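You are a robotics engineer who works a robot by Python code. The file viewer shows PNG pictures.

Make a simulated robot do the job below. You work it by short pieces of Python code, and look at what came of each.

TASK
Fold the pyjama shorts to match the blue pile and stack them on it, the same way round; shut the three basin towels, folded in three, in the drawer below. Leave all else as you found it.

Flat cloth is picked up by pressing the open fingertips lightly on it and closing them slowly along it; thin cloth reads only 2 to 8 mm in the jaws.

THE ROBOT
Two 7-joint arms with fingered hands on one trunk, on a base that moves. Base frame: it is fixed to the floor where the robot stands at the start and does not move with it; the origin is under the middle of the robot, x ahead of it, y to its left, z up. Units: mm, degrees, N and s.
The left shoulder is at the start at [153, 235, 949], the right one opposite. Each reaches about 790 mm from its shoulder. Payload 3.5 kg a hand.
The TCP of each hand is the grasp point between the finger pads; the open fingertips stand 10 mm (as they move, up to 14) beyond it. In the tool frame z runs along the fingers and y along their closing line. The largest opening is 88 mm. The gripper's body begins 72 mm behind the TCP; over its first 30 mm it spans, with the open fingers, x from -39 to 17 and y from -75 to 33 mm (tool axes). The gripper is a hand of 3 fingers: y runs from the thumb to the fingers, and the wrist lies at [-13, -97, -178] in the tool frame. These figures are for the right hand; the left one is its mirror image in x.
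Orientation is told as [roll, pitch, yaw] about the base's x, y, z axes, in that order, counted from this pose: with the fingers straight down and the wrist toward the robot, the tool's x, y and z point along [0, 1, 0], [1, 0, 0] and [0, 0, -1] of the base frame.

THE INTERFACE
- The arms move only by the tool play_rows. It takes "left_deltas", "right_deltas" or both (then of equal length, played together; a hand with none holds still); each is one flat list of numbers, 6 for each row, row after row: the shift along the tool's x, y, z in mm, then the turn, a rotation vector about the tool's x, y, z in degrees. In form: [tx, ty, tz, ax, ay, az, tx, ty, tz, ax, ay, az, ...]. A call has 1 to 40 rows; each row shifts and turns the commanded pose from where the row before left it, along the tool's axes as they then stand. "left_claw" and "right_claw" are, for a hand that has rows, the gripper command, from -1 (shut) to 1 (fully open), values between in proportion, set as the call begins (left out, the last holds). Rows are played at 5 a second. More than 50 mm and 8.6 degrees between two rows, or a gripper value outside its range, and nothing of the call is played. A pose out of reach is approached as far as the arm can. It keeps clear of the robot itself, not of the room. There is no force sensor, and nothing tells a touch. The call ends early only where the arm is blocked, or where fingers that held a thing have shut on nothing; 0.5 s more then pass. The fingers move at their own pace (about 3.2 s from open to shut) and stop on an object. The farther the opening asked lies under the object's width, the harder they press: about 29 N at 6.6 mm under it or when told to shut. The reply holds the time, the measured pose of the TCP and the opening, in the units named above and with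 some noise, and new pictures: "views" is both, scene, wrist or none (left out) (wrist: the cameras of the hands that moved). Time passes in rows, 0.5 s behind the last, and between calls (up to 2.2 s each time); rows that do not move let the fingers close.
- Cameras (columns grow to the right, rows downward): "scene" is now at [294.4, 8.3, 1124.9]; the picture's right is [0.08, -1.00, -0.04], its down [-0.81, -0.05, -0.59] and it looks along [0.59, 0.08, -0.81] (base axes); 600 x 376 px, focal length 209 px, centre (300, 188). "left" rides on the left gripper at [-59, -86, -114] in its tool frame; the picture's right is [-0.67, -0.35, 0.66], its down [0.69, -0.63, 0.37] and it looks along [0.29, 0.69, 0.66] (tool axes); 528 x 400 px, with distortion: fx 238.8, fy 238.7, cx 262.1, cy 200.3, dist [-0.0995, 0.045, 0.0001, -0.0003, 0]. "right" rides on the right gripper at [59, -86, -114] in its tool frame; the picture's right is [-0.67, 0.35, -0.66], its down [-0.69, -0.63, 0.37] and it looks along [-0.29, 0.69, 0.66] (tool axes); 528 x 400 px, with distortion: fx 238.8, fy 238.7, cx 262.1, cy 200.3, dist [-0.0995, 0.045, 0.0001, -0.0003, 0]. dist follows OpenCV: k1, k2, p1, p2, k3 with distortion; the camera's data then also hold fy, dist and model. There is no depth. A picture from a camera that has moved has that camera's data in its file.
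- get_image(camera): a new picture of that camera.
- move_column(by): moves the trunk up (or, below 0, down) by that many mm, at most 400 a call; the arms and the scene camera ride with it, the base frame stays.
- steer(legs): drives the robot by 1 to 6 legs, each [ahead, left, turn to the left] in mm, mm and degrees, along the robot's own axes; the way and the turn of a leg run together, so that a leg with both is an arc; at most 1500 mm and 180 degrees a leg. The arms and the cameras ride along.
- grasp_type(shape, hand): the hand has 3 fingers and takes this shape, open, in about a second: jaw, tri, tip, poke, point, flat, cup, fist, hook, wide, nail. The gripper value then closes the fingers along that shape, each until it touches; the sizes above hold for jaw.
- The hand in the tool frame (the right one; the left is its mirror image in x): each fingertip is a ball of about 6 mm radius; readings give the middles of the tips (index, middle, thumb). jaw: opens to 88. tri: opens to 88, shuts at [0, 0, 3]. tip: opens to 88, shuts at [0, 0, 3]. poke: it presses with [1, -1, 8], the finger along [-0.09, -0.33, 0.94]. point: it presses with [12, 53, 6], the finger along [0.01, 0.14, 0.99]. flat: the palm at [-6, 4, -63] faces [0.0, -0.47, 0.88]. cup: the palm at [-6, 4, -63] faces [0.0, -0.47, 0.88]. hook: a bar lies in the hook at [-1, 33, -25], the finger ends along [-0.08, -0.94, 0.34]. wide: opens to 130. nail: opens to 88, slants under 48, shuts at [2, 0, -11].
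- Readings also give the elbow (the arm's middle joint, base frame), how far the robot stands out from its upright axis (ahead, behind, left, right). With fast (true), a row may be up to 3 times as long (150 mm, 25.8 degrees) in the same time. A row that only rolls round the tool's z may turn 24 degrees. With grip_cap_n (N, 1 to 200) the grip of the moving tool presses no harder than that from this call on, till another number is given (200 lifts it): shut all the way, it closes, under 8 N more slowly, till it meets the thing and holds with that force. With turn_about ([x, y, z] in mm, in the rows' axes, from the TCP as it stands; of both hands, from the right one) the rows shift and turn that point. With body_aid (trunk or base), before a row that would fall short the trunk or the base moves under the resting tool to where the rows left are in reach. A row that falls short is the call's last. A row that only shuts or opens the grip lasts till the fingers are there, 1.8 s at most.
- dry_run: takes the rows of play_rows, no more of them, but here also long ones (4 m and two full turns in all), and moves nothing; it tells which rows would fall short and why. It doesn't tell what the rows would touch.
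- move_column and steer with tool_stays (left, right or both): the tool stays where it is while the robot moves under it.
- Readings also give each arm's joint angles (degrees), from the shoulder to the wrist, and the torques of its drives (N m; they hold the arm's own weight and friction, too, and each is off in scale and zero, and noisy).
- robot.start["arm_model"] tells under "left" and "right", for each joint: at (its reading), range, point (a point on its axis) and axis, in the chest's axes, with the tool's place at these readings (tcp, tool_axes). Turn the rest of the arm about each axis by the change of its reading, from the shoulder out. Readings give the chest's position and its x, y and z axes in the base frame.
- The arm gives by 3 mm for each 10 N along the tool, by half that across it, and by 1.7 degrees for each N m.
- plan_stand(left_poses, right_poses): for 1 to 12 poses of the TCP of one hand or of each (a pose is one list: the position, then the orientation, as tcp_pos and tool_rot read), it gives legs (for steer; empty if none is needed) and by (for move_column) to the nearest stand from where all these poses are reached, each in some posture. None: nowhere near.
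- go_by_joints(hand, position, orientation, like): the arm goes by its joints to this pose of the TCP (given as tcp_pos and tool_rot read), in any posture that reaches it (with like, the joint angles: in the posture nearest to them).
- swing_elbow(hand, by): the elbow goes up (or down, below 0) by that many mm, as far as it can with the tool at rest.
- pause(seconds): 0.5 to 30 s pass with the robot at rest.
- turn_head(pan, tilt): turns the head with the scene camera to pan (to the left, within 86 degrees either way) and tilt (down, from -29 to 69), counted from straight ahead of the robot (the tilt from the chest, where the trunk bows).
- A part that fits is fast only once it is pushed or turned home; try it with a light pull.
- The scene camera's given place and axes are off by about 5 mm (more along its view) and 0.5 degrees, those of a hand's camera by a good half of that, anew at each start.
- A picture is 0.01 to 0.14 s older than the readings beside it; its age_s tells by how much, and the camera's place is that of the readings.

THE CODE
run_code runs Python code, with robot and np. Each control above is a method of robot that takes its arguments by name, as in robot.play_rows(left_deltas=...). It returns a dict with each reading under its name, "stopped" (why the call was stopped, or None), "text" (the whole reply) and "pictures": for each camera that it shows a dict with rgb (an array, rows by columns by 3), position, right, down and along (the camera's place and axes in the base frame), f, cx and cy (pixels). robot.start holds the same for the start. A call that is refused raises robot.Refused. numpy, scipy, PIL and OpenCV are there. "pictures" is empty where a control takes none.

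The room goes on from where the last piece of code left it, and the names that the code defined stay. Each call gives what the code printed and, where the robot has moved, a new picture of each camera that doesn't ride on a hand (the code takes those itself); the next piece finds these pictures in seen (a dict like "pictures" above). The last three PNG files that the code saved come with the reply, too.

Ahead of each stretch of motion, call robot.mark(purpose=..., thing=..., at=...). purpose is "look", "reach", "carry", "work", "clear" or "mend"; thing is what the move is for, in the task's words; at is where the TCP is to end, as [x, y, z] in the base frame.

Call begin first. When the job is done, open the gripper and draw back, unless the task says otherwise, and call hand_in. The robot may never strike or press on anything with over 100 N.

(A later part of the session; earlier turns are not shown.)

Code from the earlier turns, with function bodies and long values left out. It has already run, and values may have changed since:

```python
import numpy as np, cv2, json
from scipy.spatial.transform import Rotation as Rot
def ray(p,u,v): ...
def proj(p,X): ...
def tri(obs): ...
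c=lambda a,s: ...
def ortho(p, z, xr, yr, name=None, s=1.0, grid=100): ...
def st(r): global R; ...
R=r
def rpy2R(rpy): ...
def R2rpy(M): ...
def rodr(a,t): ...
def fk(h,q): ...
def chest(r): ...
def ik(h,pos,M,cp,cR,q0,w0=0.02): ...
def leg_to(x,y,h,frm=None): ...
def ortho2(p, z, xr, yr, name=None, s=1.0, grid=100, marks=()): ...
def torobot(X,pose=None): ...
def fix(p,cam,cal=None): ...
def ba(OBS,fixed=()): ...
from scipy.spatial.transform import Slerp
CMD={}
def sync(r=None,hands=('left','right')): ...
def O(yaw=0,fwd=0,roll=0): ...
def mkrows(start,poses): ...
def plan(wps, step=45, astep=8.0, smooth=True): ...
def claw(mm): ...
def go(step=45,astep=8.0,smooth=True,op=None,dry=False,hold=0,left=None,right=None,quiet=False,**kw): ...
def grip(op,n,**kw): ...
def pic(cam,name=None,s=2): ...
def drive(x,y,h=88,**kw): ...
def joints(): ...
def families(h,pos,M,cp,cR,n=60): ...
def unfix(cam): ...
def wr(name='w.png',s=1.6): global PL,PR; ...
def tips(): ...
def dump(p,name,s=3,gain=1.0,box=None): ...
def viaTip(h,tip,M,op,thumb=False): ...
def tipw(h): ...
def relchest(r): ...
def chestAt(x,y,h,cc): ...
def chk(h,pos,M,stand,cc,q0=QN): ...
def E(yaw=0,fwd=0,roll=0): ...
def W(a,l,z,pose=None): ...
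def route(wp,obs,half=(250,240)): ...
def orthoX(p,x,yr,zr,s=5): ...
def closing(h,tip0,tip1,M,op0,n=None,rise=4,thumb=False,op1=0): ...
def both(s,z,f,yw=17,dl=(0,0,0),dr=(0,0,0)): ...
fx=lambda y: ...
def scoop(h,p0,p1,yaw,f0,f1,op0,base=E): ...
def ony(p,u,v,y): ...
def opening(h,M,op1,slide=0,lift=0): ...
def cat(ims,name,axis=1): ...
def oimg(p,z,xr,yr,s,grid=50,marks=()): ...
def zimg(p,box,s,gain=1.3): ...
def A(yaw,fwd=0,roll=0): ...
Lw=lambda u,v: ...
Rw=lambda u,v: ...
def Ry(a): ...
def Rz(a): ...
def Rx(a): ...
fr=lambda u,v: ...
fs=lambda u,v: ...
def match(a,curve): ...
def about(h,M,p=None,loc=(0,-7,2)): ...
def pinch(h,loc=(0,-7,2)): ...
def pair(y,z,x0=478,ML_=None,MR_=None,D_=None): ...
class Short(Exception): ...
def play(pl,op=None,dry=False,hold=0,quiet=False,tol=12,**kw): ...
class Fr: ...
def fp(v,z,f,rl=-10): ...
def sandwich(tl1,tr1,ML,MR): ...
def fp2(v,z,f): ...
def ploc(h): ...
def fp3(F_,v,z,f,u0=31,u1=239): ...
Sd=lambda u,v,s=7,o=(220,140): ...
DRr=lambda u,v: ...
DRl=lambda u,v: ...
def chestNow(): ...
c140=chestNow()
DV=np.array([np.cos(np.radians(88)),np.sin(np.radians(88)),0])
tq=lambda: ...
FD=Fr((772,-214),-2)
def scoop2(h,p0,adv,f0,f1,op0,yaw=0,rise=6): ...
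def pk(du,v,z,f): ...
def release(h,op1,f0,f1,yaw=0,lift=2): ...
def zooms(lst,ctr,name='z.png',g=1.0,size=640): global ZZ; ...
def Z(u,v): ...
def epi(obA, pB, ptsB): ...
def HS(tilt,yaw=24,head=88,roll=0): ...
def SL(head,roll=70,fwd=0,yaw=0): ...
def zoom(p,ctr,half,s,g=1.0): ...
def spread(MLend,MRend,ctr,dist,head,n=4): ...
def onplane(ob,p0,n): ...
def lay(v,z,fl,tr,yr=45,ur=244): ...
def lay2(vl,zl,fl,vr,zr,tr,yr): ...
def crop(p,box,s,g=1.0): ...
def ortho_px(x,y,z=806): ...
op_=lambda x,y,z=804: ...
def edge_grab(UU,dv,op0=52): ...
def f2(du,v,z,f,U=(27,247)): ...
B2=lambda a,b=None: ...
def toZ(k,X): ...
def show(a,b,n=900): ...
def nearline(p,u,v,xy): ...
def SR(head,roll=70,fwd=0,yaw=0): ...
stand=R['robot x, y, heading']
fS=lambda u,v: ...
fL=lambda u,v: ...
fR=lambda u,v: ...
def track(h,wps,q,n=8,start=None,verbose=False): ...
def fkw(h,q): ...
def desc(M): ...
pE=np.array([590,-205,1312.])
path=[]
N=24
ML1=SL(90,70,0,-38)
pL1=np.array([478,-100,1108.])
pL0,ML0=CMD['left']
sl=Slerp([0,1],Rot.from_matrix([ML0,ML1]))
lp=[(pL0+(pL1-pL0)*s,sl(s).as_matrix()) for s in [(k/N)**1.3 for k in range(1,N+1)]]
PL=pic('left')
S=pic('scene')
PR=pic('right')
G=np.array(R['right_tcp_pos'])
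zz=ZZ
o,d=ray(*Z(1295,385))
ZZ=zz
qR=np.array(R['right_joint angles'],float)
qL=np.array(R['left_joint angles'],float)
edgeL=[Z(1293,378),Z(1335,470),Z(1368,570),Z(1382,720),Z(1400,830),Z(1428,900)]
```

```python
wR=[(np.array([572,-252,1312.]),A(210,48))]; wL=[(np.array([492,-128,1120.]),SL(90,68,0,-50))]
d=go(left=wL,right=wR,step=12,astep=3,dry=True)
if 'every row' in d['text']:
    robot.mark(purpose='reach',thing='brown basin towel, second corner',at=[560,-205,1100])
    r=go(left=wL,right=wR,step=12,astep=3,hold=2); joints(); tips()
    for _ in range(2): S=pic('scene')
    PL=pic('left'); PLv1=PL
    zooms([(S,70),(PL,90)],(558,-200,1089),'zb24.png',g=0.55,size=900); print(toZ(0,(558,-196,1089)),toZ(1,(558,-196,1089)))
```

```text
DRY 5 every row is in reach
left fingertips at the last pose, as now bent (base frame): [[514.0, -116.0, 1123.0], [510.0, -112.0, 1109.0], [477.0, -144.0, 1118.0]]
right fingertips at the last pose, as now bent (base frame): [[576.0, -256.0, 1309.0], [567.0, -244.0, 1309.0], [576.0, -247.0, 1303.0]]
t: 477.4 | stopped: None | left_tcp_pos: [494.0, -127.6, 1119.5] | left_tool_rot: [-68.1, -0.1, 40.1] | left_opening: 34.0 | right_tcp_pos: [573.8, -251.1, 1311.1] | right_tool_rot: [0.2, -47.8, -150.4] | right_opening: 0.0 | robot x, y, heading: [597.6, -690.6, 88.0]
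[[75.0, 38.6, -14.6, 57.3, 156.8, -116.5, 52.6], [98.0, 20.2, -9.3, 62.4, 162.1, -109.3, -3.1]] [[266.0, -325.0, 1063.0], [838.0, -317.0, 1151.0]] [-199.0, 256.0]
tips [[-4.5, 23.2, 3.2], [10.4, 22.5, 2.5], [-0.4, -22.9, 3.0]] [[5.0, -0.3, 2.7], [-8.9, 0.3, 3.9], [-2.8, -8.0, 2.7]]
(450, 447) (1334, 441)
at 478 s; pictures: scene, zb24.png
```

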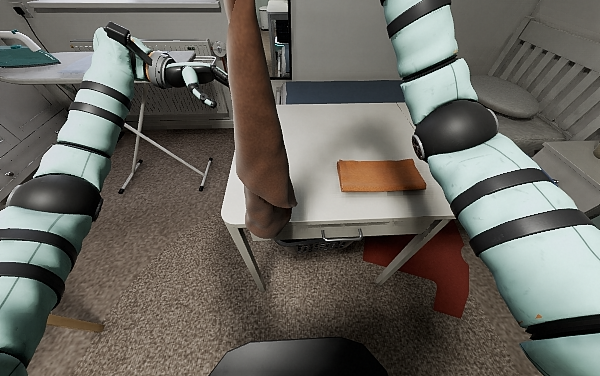

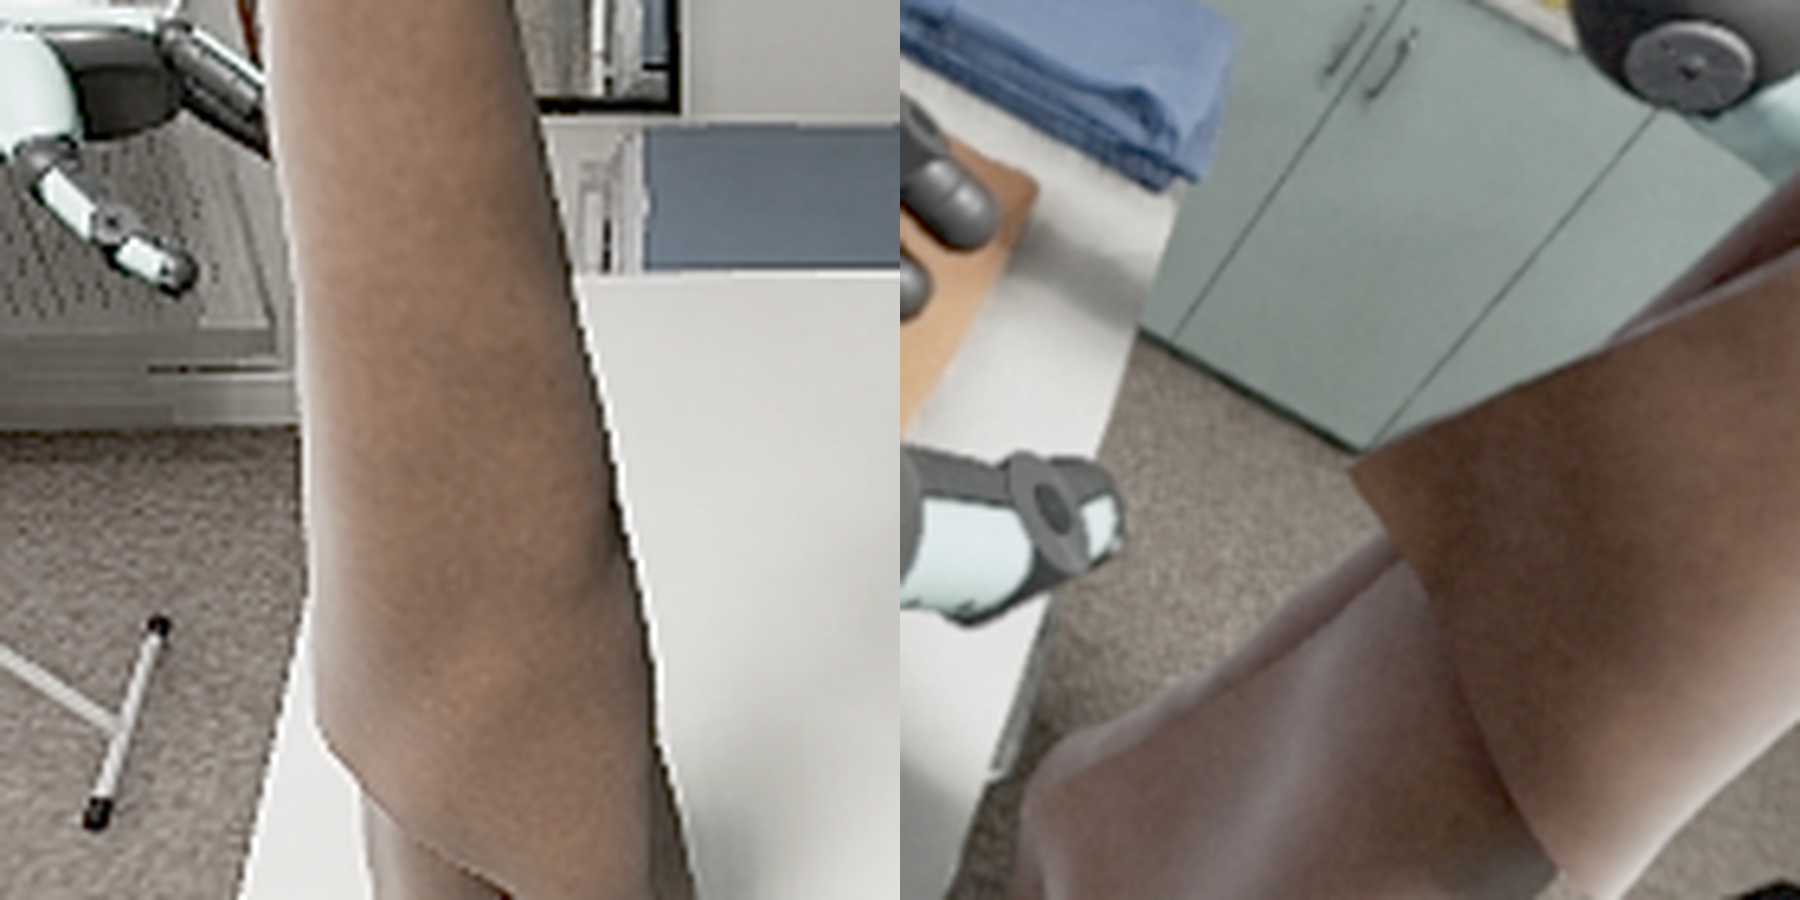

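```python
PLv1=pic('left'); zooms([(PLv1,60)],(558,-200,1089),'/tmp/t.bmp',size=900)
ML2=SL(90,66,0,-62)
wL=[(np.array([536,-156,1116.]),ML2)]
d=go(left=wL,step=16,astep=4,dry=True)
if 'every row' in d['text']:
    r=go(left=wL,step=16,astep=4); joints(); print(tipw('left'))
    PL=pic('left'); S=pic('scene')
    zooms([(PLv1,70),(PL,95)],(558,-200,1089),'zb25.png',g=0.5,size=900)
```

```text
DRY 4 every row is in reach
left fingertips at the last pose, as now bent (base frame): [[560.0, -148.0, 1118.0], [557.0, -143.0, 1104.0], [518.0, -168.0, 1114.0]]
t: 480.8 | stopped: None | left_tcp_pos: [538.0, -155.2, 1114.6] | left_tool_rot: [-65.9, -0.1, 28.2] | left_opening: 34.0 | right_tcp_pos: [574.4, -251.0, 1311.0] | right_tool_rot: [0.2, -47.9, -150.4] | right_opening: 0.0 | robot x, y, heading: [597.6, -690.6, 88.0]
[[78.4, 31.5, -15.2, 55.6, 160.9, -126.4, 55.3], [98.1, 20.2, -9.3, 62.3, 162.1, -109.4, -3.0]] [[305.0, -313.0, 1065.0], [838.0, -316.0, 1151.0]] [-199.0, 256.0]
[[ 560.7 -148.4 1117.4]
 [ 556.9 -142.8 1104.1]
 [ 519.2 -168.6 1113.7]]
at 481 s; pictures: scene, zb25.png
```

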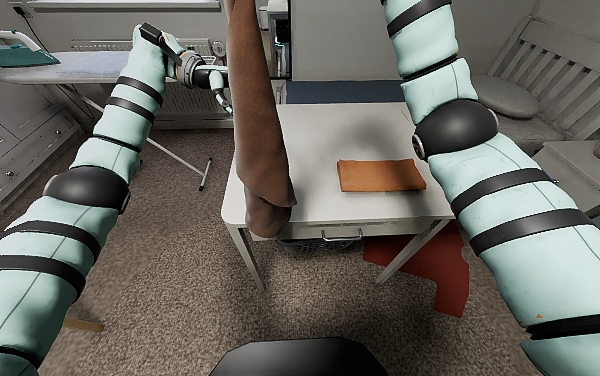

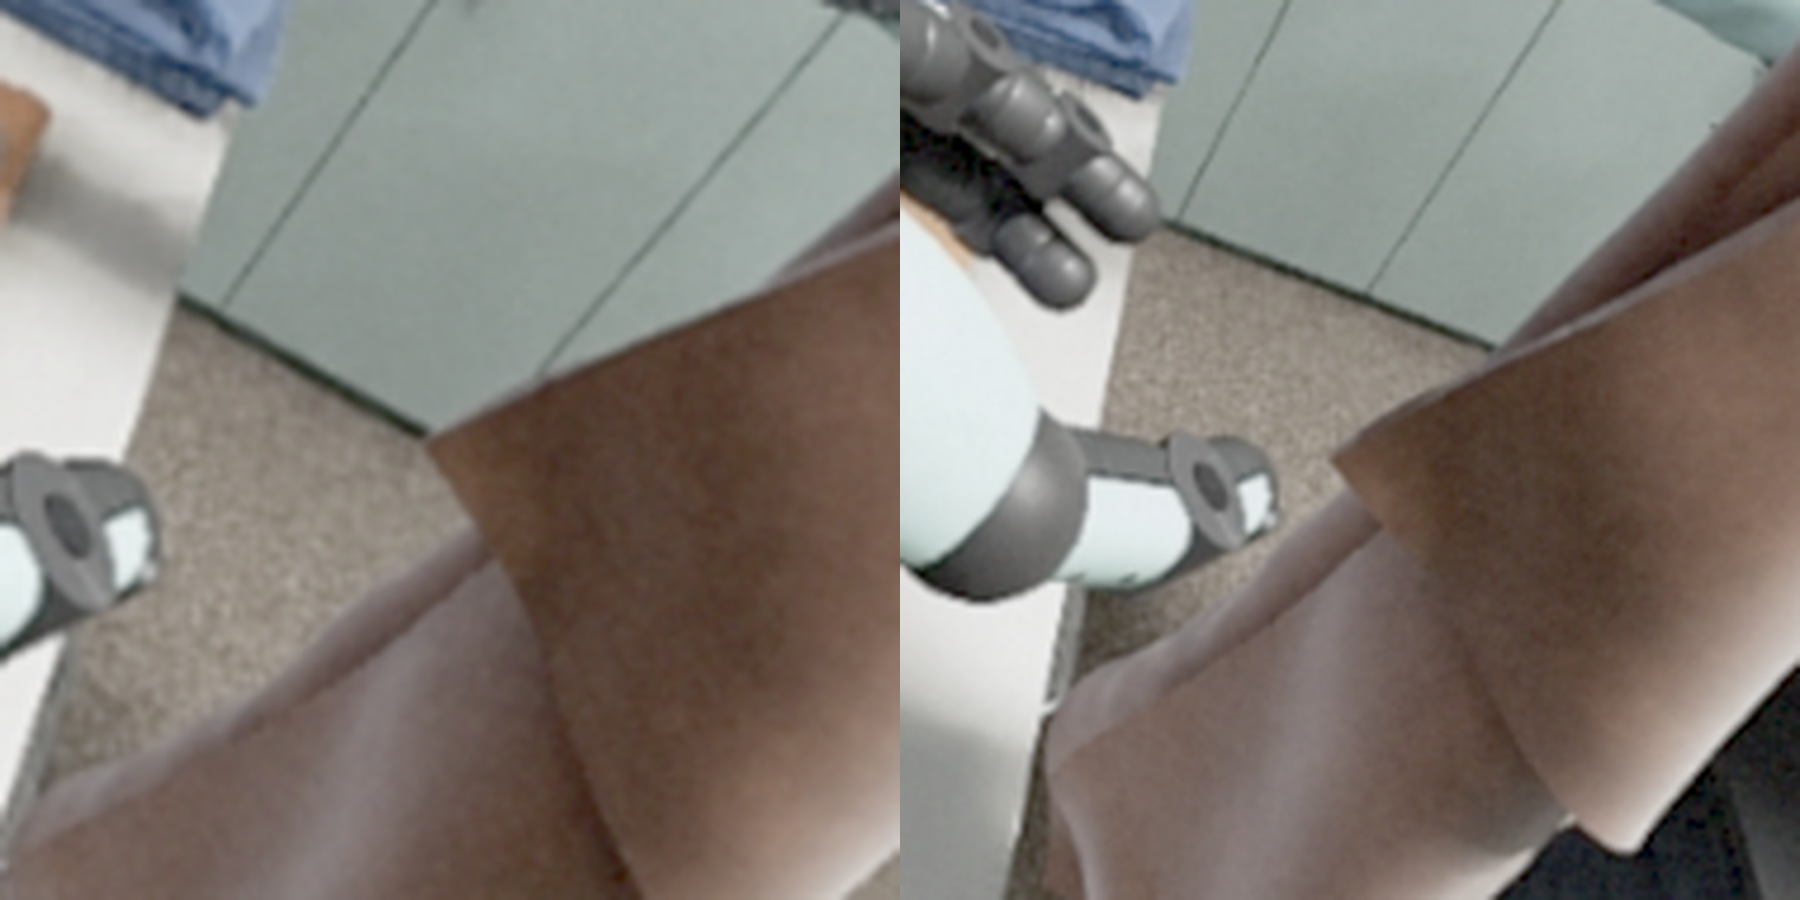

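```python
print(PLv1['position'],PL['position'])
Kc=tri([Z(427,450),Z(1333,460)]); print(Kc,np.linalg.norm(Kc[0]-np.array(R['right_tcp_pos'])))
lg=[Z(1333,460),Z(1385,525),Z(1440,610),Z(1490,710),Z(1570,815),Z(1620,855)]
for q_ in ((470,510),(497,560),(530,640),(570,740),(640,895)): print('long',epi(Z(*q_),PL,lg))
sh=[Z(1333,460),Z(1420,410),Z(1500,370),Z(1640,295),Z(1800,205)]
for q_ in ((540,385),(650,338),(770,288),(890,235)): print('short',epi(Z(*q_),PL,sh))
print('lowest',tri([Z(15,840),Z(1050,760)]))
```

```text
[ 372.36 -118.67 1217.78] [ 422.74 -124.54 1216.02]
(array([ 551.3, -194.5, 1091.8]), [0.4, 0.4]) 227.5401063549018
long (array([ 547.7, -202.9, 1088.6]), 0.0)
long (array([ 544.8, -209.4, 1085.2]), 0.0)
long (array([ 545.7, -221.9, 1074.5]), 0.0)
long (array([ 535.6, -230.9, 1070.2]), 0.0)
long (array([ 533.2, -254.8, 1052.1]), 0.0)
Traceback (most recent call last):
  File "code219", line 5, in <module>
    sh=[Z(1333,460),Z(1420,410),Z(1500,370),Z(1640,295),Z(1800,205)]
                                                        ~^^^^^^^^^^
  File "code116", line 13, in Z
    k=int(u//ZZ[0][2]); p,(u0,v0,s),size=ZZ[k]; return (p,u0+c(u-k*size,s),v0+c(v,s))
                                         ~~^^^
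IndexError: list index out of range
at 481 s; pictures: none, as the robot has not moved
```

```python
Kc=np.array([551.3,-194.5,1091.8]); eL=np.array([-0.36,-0.82,-0.44]); eS=np.array([-0.19,-0.26,0.95]); nO=np.array([-0.93,0.37,0])
ML3=SL(90,63,0,-67); Th=Kc+eL*30+eS*13+nO*9; print(Th)
wg=viaTip('left',Th,ML3,34,True); print(wg[0],'corner in tool',(ML3.T@(Kc-wg[0])).round(1))
w=[(wg[0]+[-3,24,10],ML3),wg]
d=go(left=w,step=[13,9],astep=3,dry=True)
if 'every row' in d['text']:
    r=go(left=w,step=[13,9],astep=3); joints(); print(tipw('left'))
    PLa=PL; PL=pic('left'); S=pic('scene'); PR=pic('right')
    zooms([(PL,75),(S,40)],(548,-205,1093),'zb26.png',g=0.5,size=900); print(toZ(0,Kc))
```

```text
[ 529.66 -219.15 1090.95]
[ 550.6  -208.33 1091.86] corner in tool [  5.7   6.1 -11.1]
DRY 6 every row is in reach
left fingertips at the last pose, as now bent (base frame): [[575.0, -203.0, 1094.0], [572.0, -197.0, 1080.0], [532.0, -219.0, 1089.0]]
t: 483.1 | stopped: None | left_tcp_pos: [552.1, -208.1, 1091.1] | left_tool_rot: [-62.8, 0.0, 22.9] | left_opening: 34.0 | right_tcp_pos: [574.1, -250.9, 1311.0] | right_tool_rot: [0.2, -47.8, -150.4] | right_opening: 0.0 | robot x, y, heading: [597.6, -690.6, 88.0]
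[[70.5, 31.7, -16.0, 73.0, 159.2, -122.4, 56.9], [98.1, 20.2, -9.3, 62.3, 162.1, -109.4, -3.1]] [[291.0, -327.0, 1026.0], [838.0, -316.0, 1151.0]] [-199.0, 256.0]
[[ 575.4 -203.6 1093.6]
 [ 571.8 -197.  1080.7]
 [ 532.1 -219.6 1090.1]]
(354, 412)
at 483 s; pictures: scene, zb26.png
```

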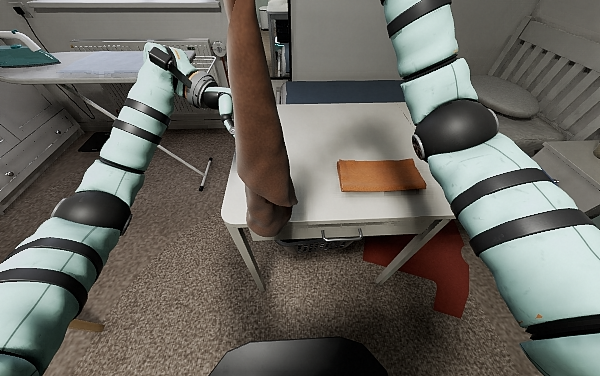

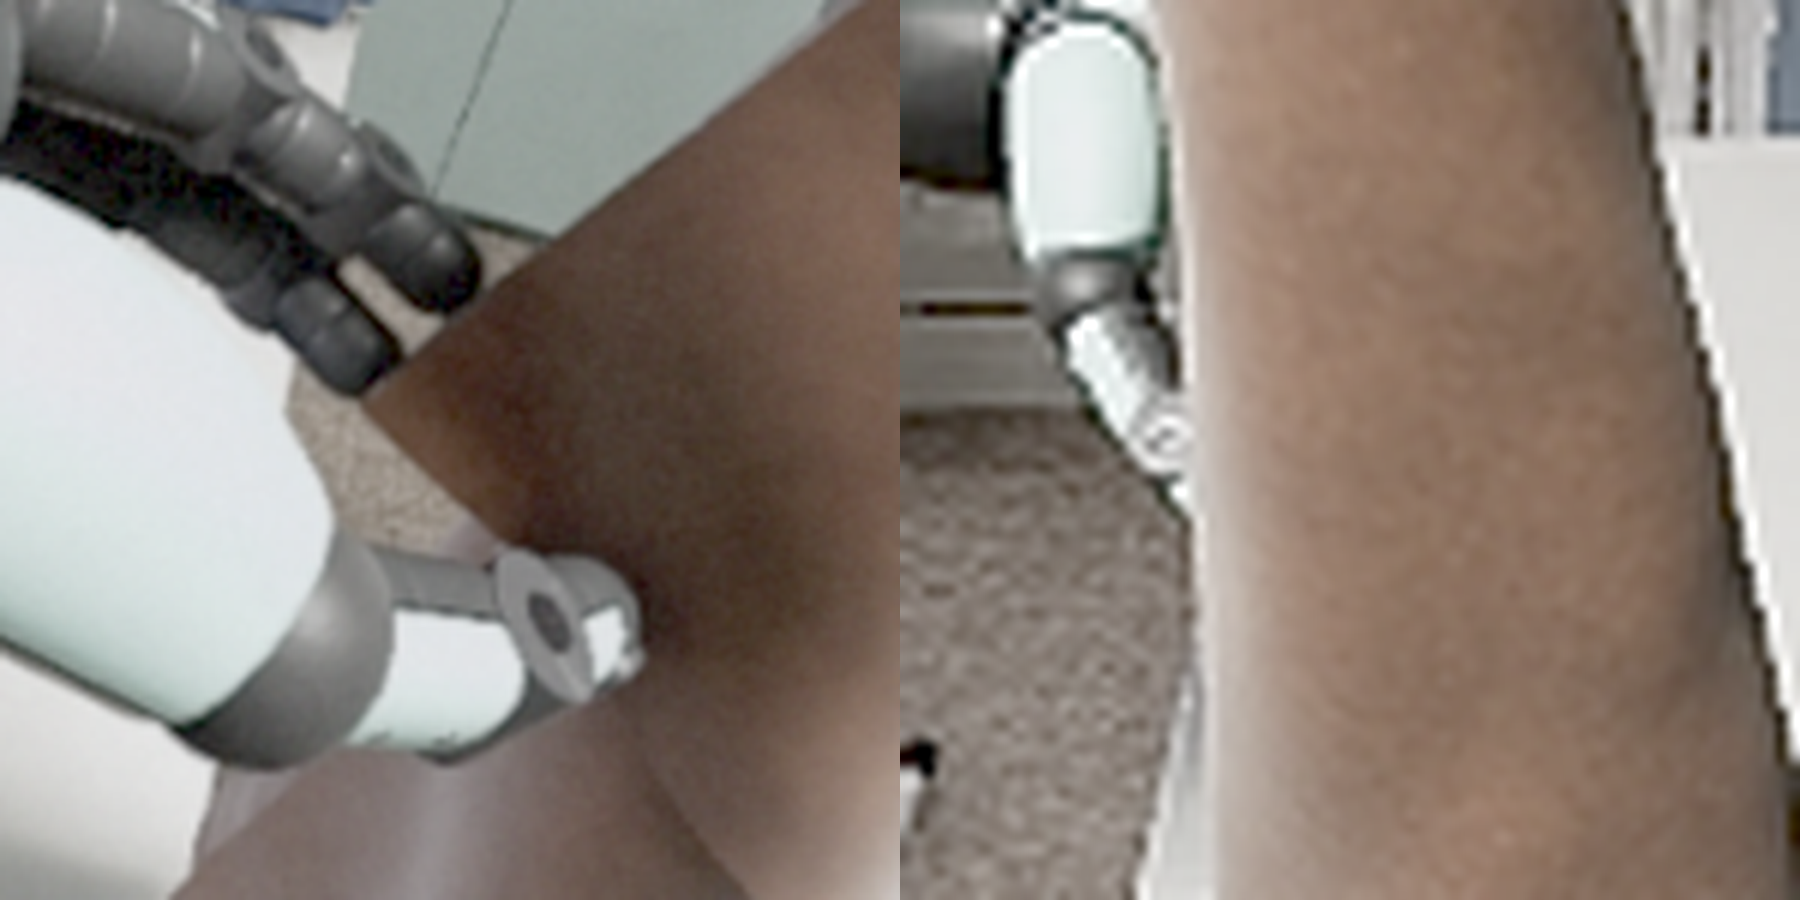

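```python
T0=Th+[0,0,0]; T1=Th+ML3[:,2]*4-ML3[:,0]*5+ML3[:,1]*3
pl=[viaTip('left',T0+(T1-T0)*min(1,(k+1)/2.5),ML3,op,True) for k,op in enumerate((29,23,17,11,6,1,0,0))]
r=play({'left':pl},op={'left':0},hold=1); tips()
PL=pic('left'); S=pic('scene')
zooms([(PL,75),(S,40)],(538,-215,1093),'zb27.png',g=0.5,size=900)
```

```text
t: 485.3 | stopped: None | left_tcp_pos: [541.6, -218.4, 1093.3] | left_tool_rot: [-62.9, 0.0, 22.9] | left_opening: 0.0 | right_tcp_pos: [574.0, -251.0, 1311.0] | right_tool_rot: [0.2, -47.8, -150.4] | right_opening: 0.0 | robot x, y, heading: [597.6, -690.6, 88.0]
tips [[-6.7, 5.4, 4.3], [10.1, 0.6, 3.8], [0.9, -6.4, 4.1]] [[5.0, -0.3, 2.7], [-8.9, 0.3, 3.9], [-2.8, -8.0, 2.7]]
at 486 s; pictures: scene, zb27.png
```

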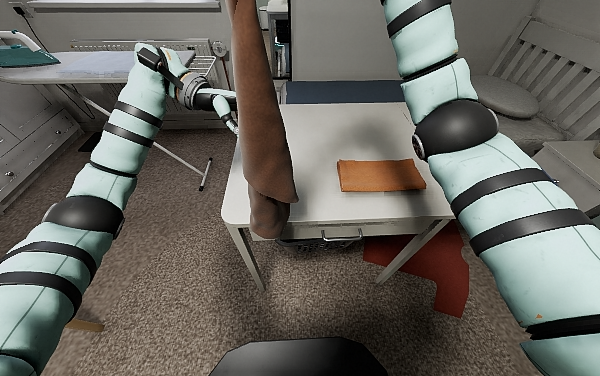

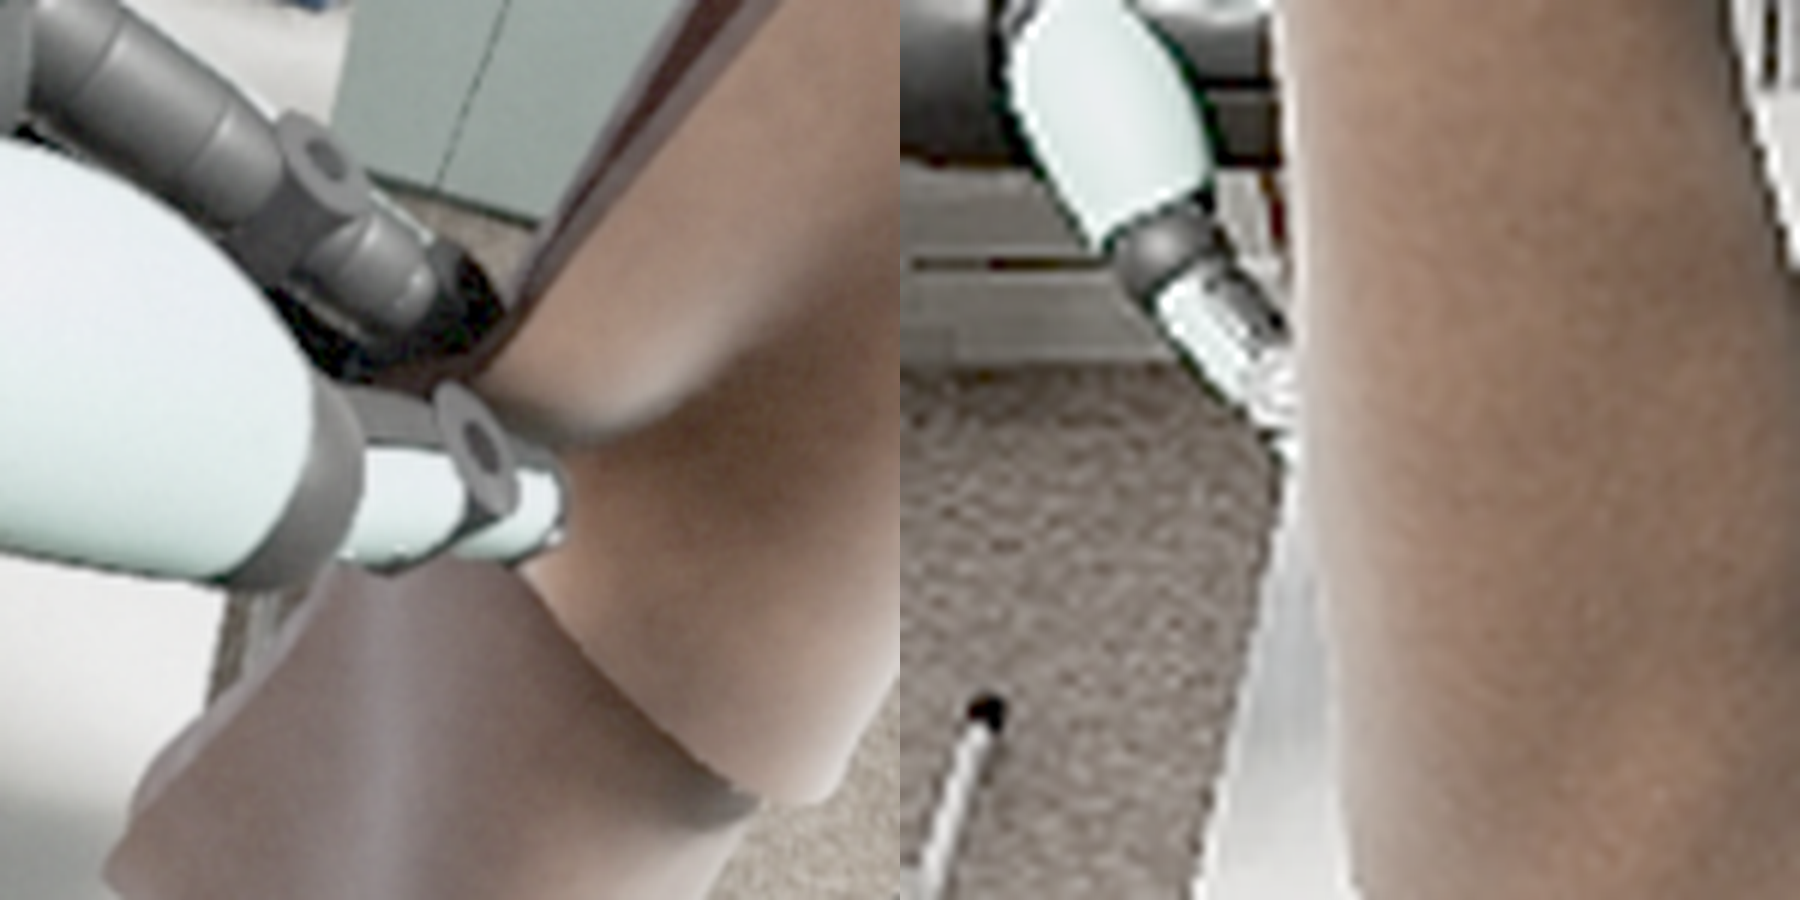

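```python
ULb,URb=-276,-36
MLe=SL(88,12,28); MRe=SR(88,12,28)
wl,wr_=spread(MLe,MRe,FD((ULb+URb)/2,35,1232),238,88,n=5)
qa=np.array(R['left_joint angles'],float); qb=np.array(R['right_joint angles'],float)
for a_,b_ in zip(wl,wr_): qa=chk('left',*a_,stand,c140,qa); qb=chk('right',*b_,stand,c140,qb)
d=go(left=wl,right=wr_,dry=True,step=24,astep=6)
if 'every row' in d['text']:
    robot.mark(purpose='work',thing='spread the brown basin towel between both hands',at=[float(x) for x in wl[-1][0]])
    r=go(left=wl,right=wr_,step=24,astep=6,hold=2); joints(); tips()
    S=pic('scene','s_b10.png',2.5); wr('w_b10.png')
```

```text
left [ 523. -207. 1111.] err 0 [  66.   39.   -9.   89.  143. -114.   63.] elb [ 248. -341. 1024.] wr [ 356. -153. 1213.]
right [ 613. -239. 1307.] err 0 [ 88.  30.  -7.  83. 140. -92.  10.] elb [ 901. -324. 1114.] wr [ 806. -200. 1356.]
left [ 510. -197. 1135.] err 0 [  67.   43.   -6.  101.  127. -110.   72.] elb [ 227. -346. 1038.] wr [ 349. -207. 1258.]
right [ 651. -225. 1295.] err 0 [ 82.  40.  -6. 100. 120. -83.  30.] elb [ 958. -344. 1103.] wr [ 842. -261. 1353.]
left [ 501. -187. 1162.] err 0 [  70.   48.   -8.  111.  112. -111.   84.] elb [ 214. -346. 1065.] wr [ 366. -261. 1294.]
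right [ 684. -210. 1279.] err 0 [ 81.  49. -10. 111. 102. -86.  57.] elb [ 999. -365. 1115.] wr [ 843. -314. 1351.]
left [ 497. -178. 1195.] err 0 [  78.   51.  -15.  117.  101. -117.  100.] elb [ 213. -340. 1107.] wr [ 402. -306. 1321.]
right [ 714. -194. 1258.] err 0 [ 85.  56. -19. 118.  92. -99.  86.] elb [1018. -379. 1147.] wr [ 815. -346. 1347.]
left [ 498. -169. 1232.] err 0 [  91.   53.  -27.  119.   95. -131.  118.] elb [ 230. -332. 1162.] wr [ 457. -337. 1338.]
right [ 736. -178. 1232.] err 0 [  96.   59.  -36.  119.   93. -120.  116.] elb [1010. -380. 1191.] wr [ 766. -348. 1339.]
DRY 21 every row is in reach
left fingertips at the last pose, as now bent (base frame): [[505.0, -163.0, 1231.0], [491.0, -167.0, 1225.0], [499.0, -172.0, 1224.0]]
right fingertips at the last pose, as now bent (base frame): [[733.0, -176.0, 1231.0], [746.0, -175.0, 1226.0], [739.0, -182.0, 1225.0]]
t: 491.8 | stopped: None | left_tcp_pos: [500.0, -168.7, 1231.0] | left_tool_rot: [-13.5, -27.4, 94.2] | left_opening: 0.0 | right_tcp_pos: [737.9, -176.8, 1231.3] | right_tool_rot: [13.5, -27.5, 81.5] | right_opening: 0.0 | robot x, y, heading: [597.6, -690.6, 88.0]
[[93.1, 55.6, -30.6, 119.7, 94.9, -127.1, 118.0], [98.7, 61.7, -39.3, 119.8, 93.7, -117.3, 117.3]] [[222.0, -341.0, 1176.0], [1018.0, -387.0, 1205.0]] [-199.0, 256.0]
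tips [[-5.7, 4.5, 4.0], [9.1, -1.0, 3.1], [2.3, -5.2, 2.9]] [[5.0, -0.3, 2.7], [-8.9, 0.3, 3.9], [-1.4, -7.0, 3.2]]
at 493 s; pictures: scene, s_b10.png, w_b10.png
```

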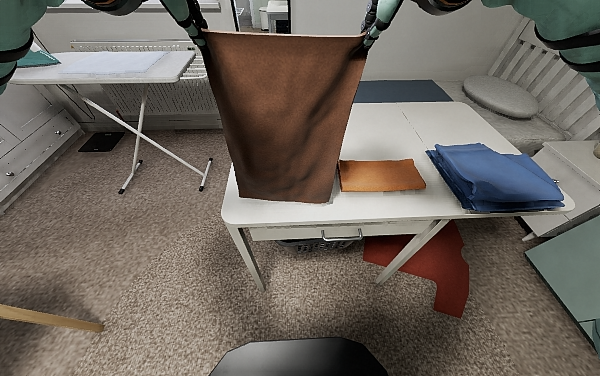

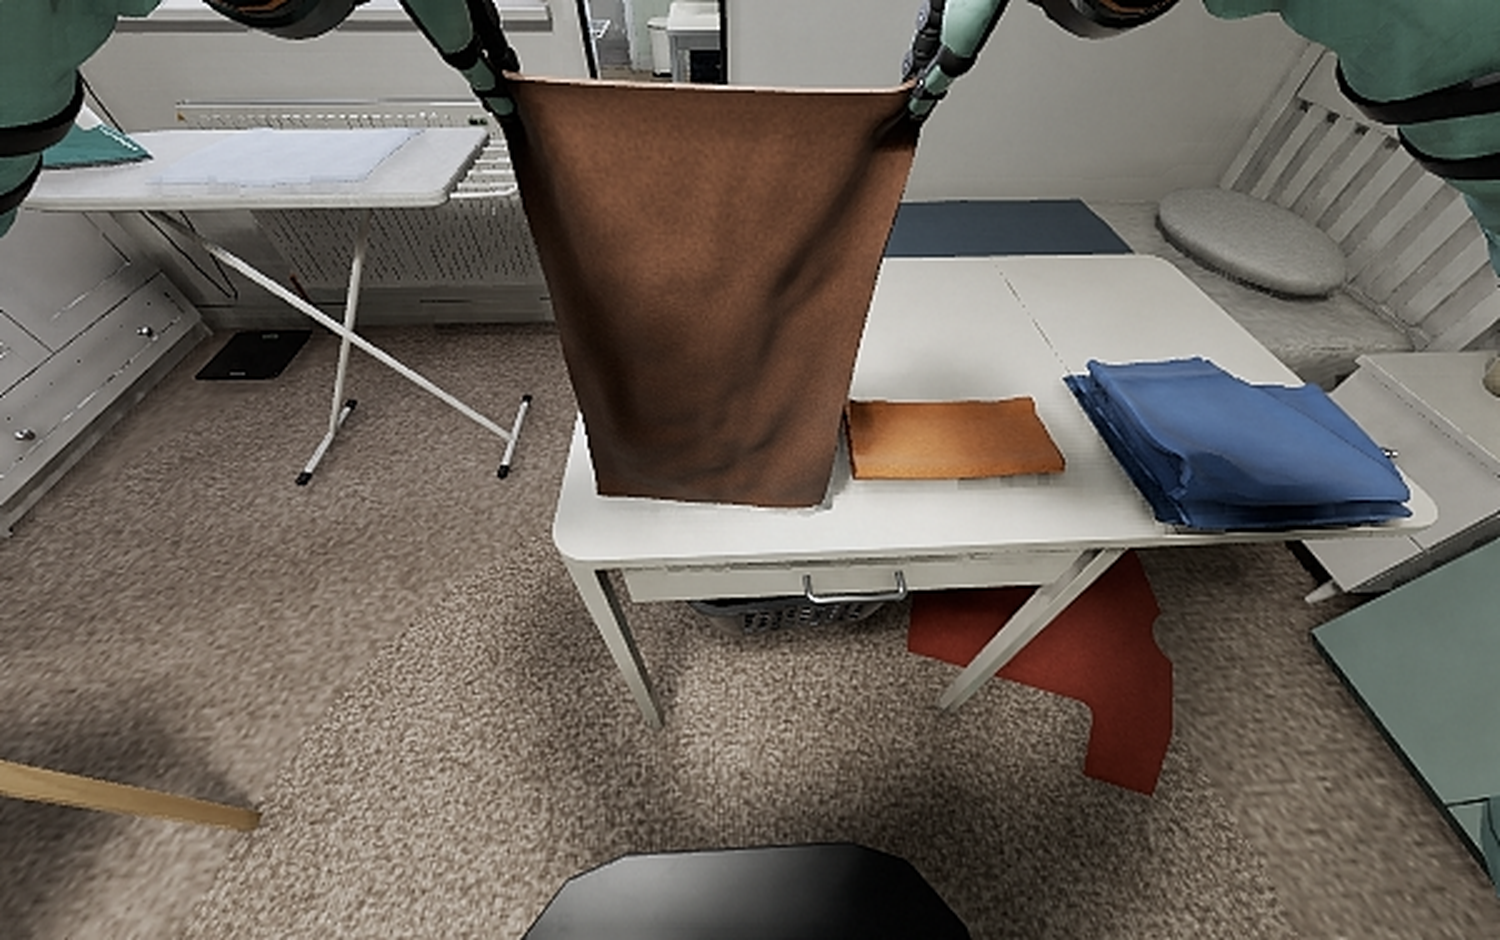

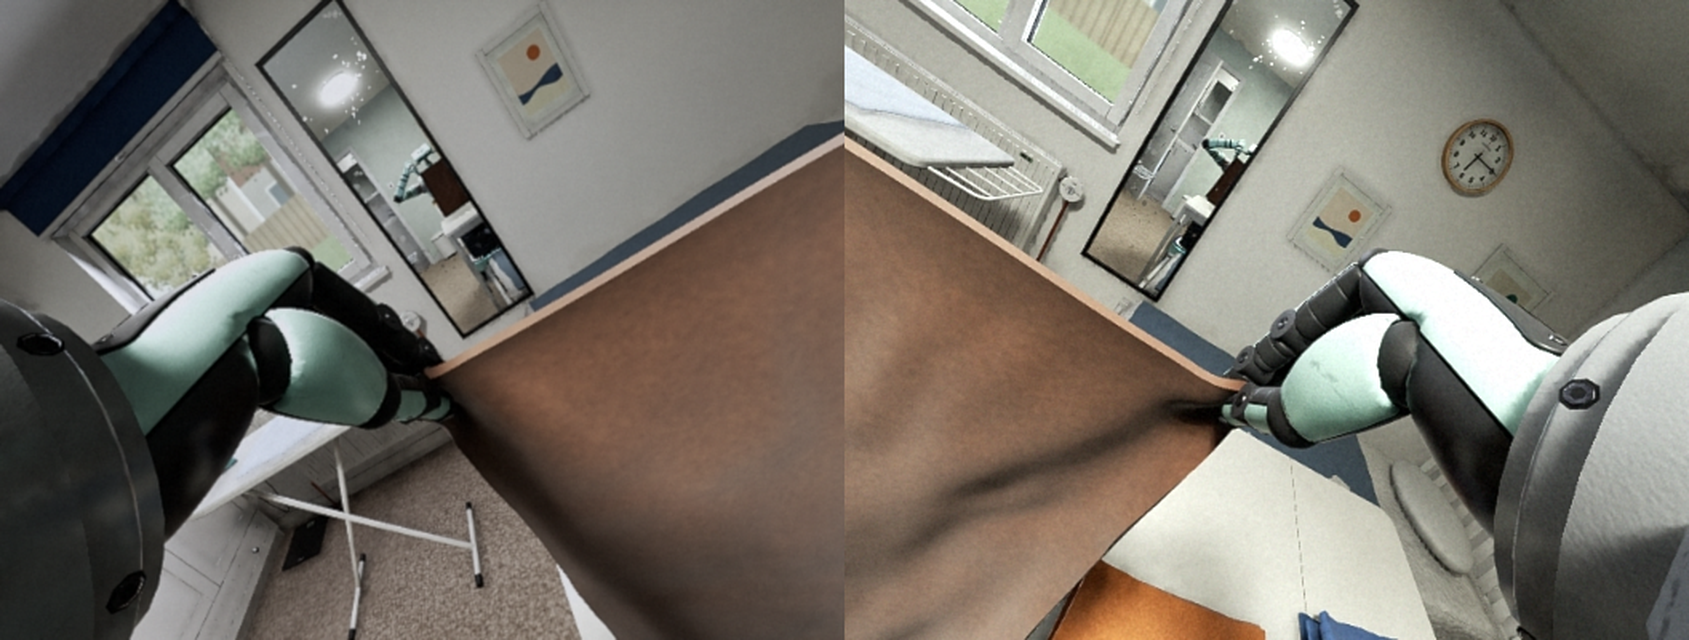

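```python
def onv(p,u,v,vv):
    o,d=ray(p,u,v); t=(vv-FD.inv(o)[1])/(d@DV); return FD.inv(o+d*t)
for vv in (30,45,60): print(vv,onv(S,c(597,2.5),c(494,2.5),vv),onv(S,c(827,2.5),c(507,2.5),vv))
def layb(v,z,f,ro=12): return (FD(-275,v,z),SL(88,ro,f)),(FD(-37,v,z),SR(88,ro,f))
w=[layb(5,1204,25),layb(48,1166,26),layb(58,1108,27),layb(110,1055,28)]
d=go(left=[a for a,b in w],right=[b for a,b in w],step=[14,18,16,20],dry=True)
```

```text
30 [-296.3   30.   864.5] [-38.6  30.  823.7]
45 [-302.4   45.   845.2] [-33.8  45.  802.6]
60 [-308.6   60.   825.8] [-29.   60.  781.6]
DRY 14 every row is in reach
left fingertips at the last pose, as now bent (base frame): [[509.0, -88.0, 1054.0], [495.0, -93.0, 1049.0], [502.0, -96.0, 1049.0]]
right fingertips at the last pose, as now bent (base frame): [[735.0, -102.0, 1053.0], [749.0, -100.0, 1049.0], [741.0, -107.0, 1048.0]]
at 493 s; pictures: scene
```

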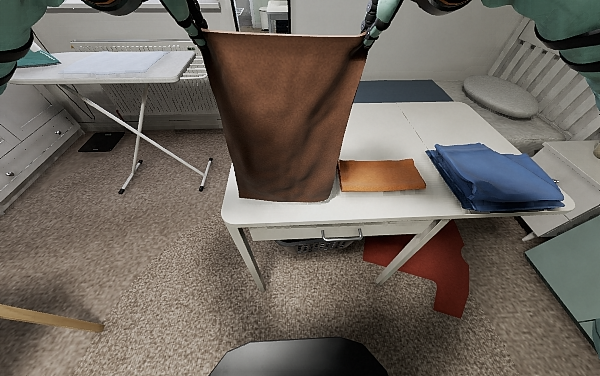

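```python
def layb(v,z,f,ro=12,dz=-7,dv=0): return (FD(-274,v+dv,z+dz),SL(88,ro,f)),(FD(-37,v,z),SR(88,ro,f))
w=[layb(8,1208,25),layb(52,1168,26),layb(64,1110,27),layb(112,1058,28)]
robot.mark(purpose='work',thing='lay the brown basin towel out flat on the table',at=[float(x) for x in w[-1][0][0]])
r=go(left=[a for a,b in w],right=[b for a,b in w],step=[12,17,15,19]); joints(); tips()
S=pic('scene','s_b11.png',2.5); ortho2(S,801,(400,850),(-320,130),'o_b3.png',2.4,50)
```

```text
t: 497.3 | stopped: None | left_tcp_pos: [504.3, -90.0, 1050.0] | left_tool_rot: [-13.5, -27.4, 94.2] | left_opening: 0.0 | right_tcp_pos: [740.9, -100.1, 1056.9] | right_tool_rot: [13.8, -27.2, 81.5] | right_opening: 0.0 | robot x, y, heading: [597.6, -690.6, 88.0]
[[66.1, 47.4, -36.0, 116.7, 53.3, -99.1, 100.5], [73.1, 54.3, -45.0, 117.2, 56.2, -94.8, 106.9]] [[219.0, -355.0, 1037.0], [1022.0, -384.0, 1081.0]] [-199.0, 256.0]
tips [[-4.2, 4.0, 4.4], [9.1, -1.0, 3.1], [2.3, -5.2, 2.9]] [[5.0, -0.3, 2.7], [-8.9, 0.3, 3.9], [-1.4, -7.0, 3.2]]
at 498 s; pictures: scene, s_b11.png, o_b3.png
```

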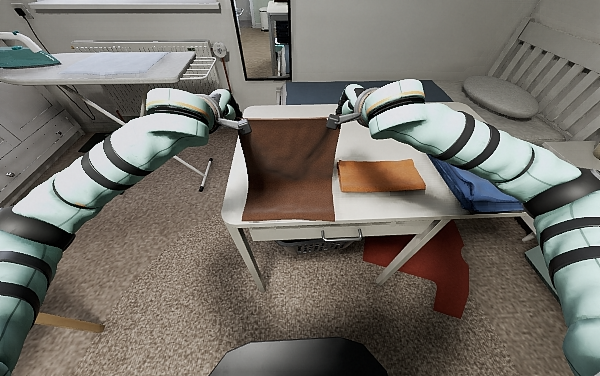

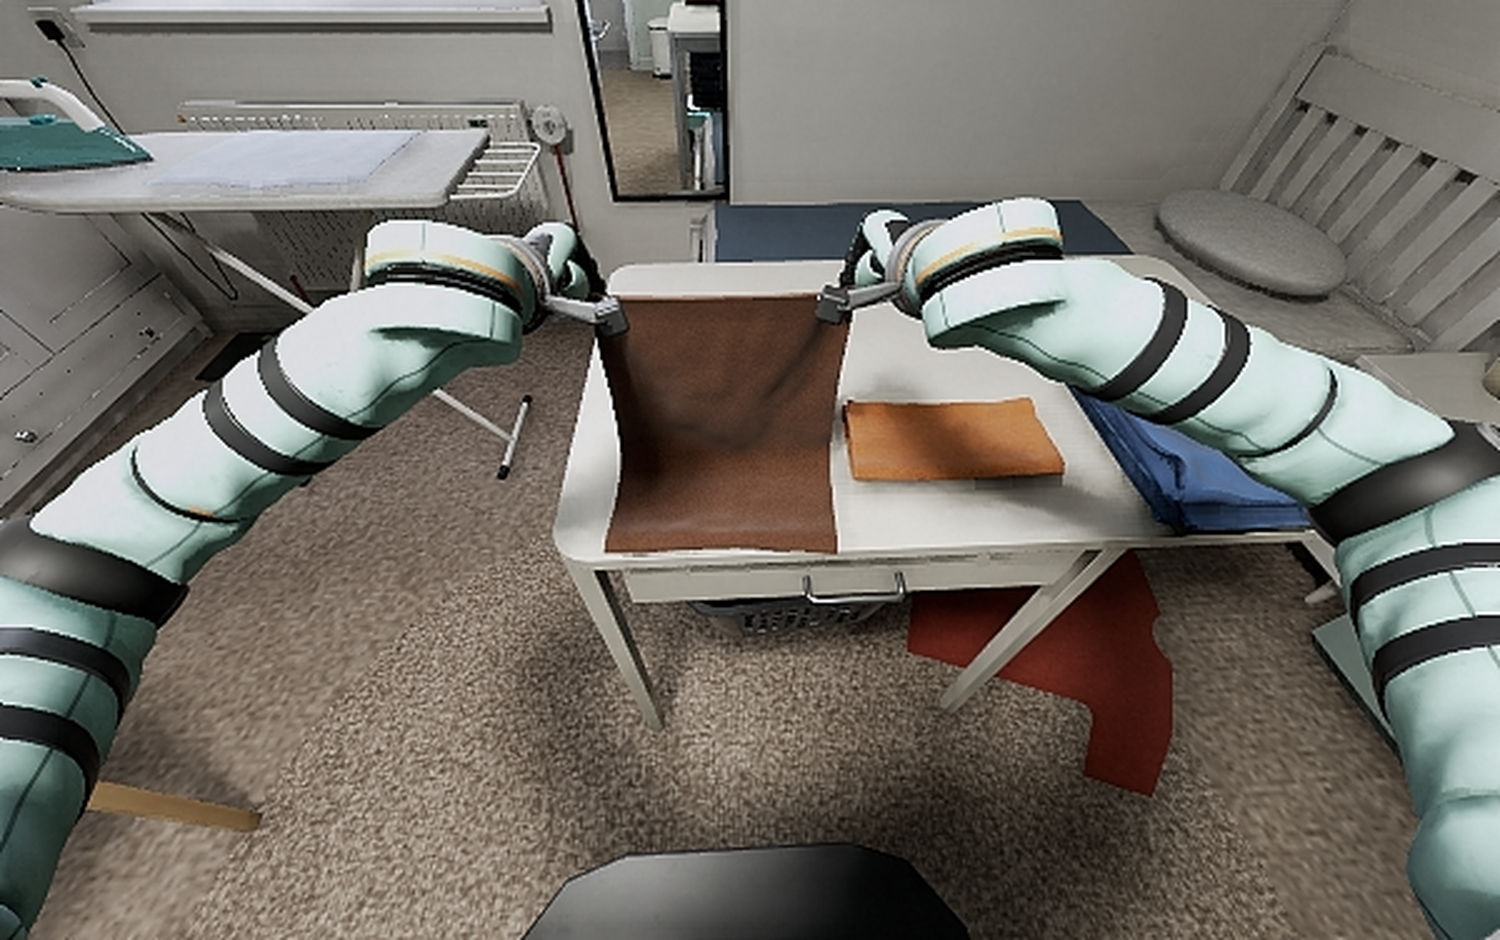

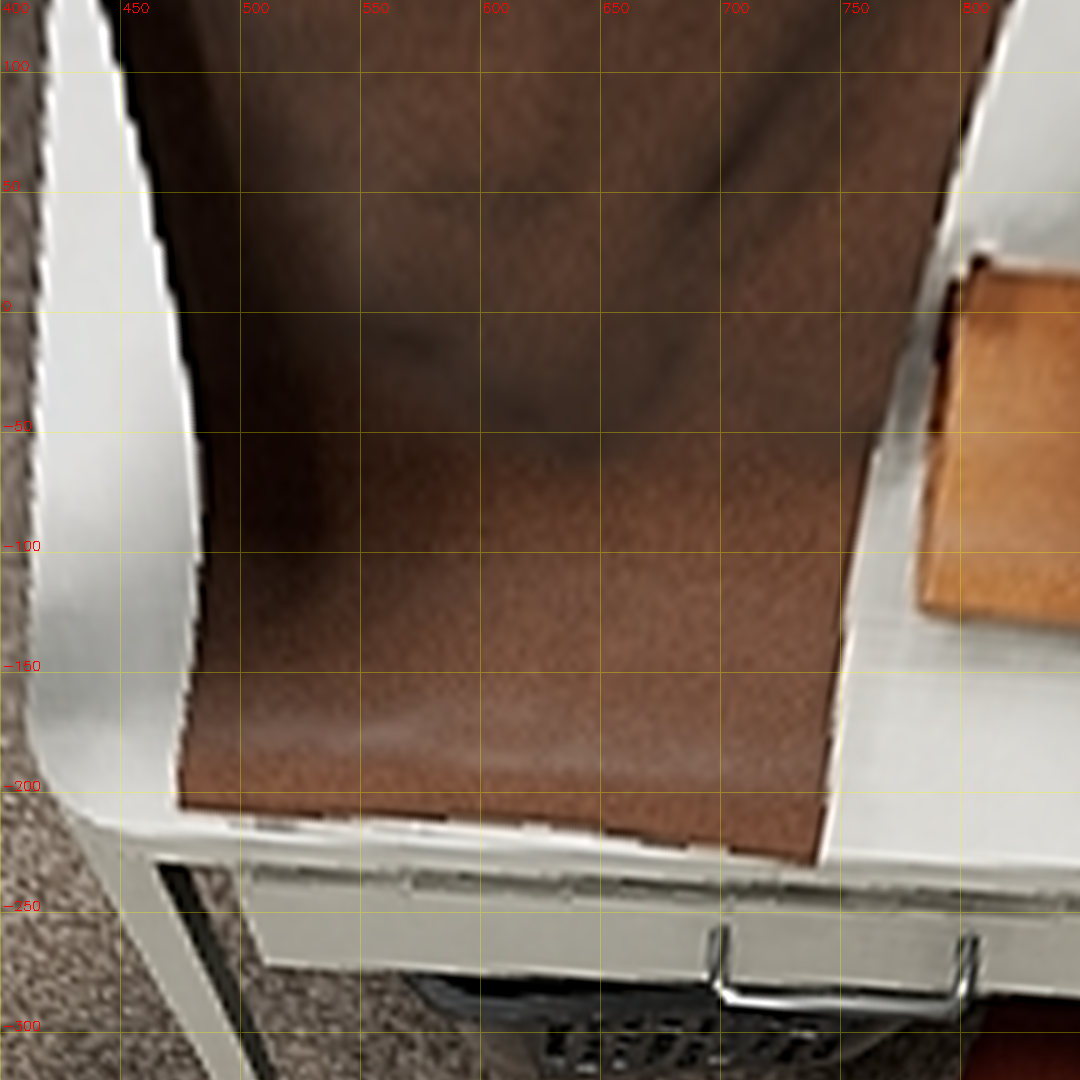

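```python
w=[layb(114,1020,28,dv=-8)]
r=go(left=[a for a,b in w],right=[b for a,b in w],step=13); tips()
S=pic('scene'); ortho2(S,801,(400,850),(-320,130),'o_b4.png',2.4,50); dump(S,'d_b9.png',8,1.4,(215,120,355,245))
```

```text
t: 499.0 | stopped: None | left_tcp_pos: [503.6, -96.5, 1012.2] | left_tool_rot: [-13.6, -27.5, 94.2] | left_opening: 0.0 | right_tcp_pos: [740.4, -97.7, 1019.1] | right_tool_rot: [13.8, -27.3, 81.5] | right_opening: 0.0 | robot x, y, heading: [597.6, -690.6, 88.0]
tips [[-4.2, 4.0, 4.4], [9.1, -1.0, 3.1], [2.3, -5.2, 2.9]] [[5.0, -0.3, 2.7], [-8.9, 0.3, 3.9], [-1.4, -7.0, 3.2]]
at 499 s; pictures: scene, o_b4.png, d_b9.png
```

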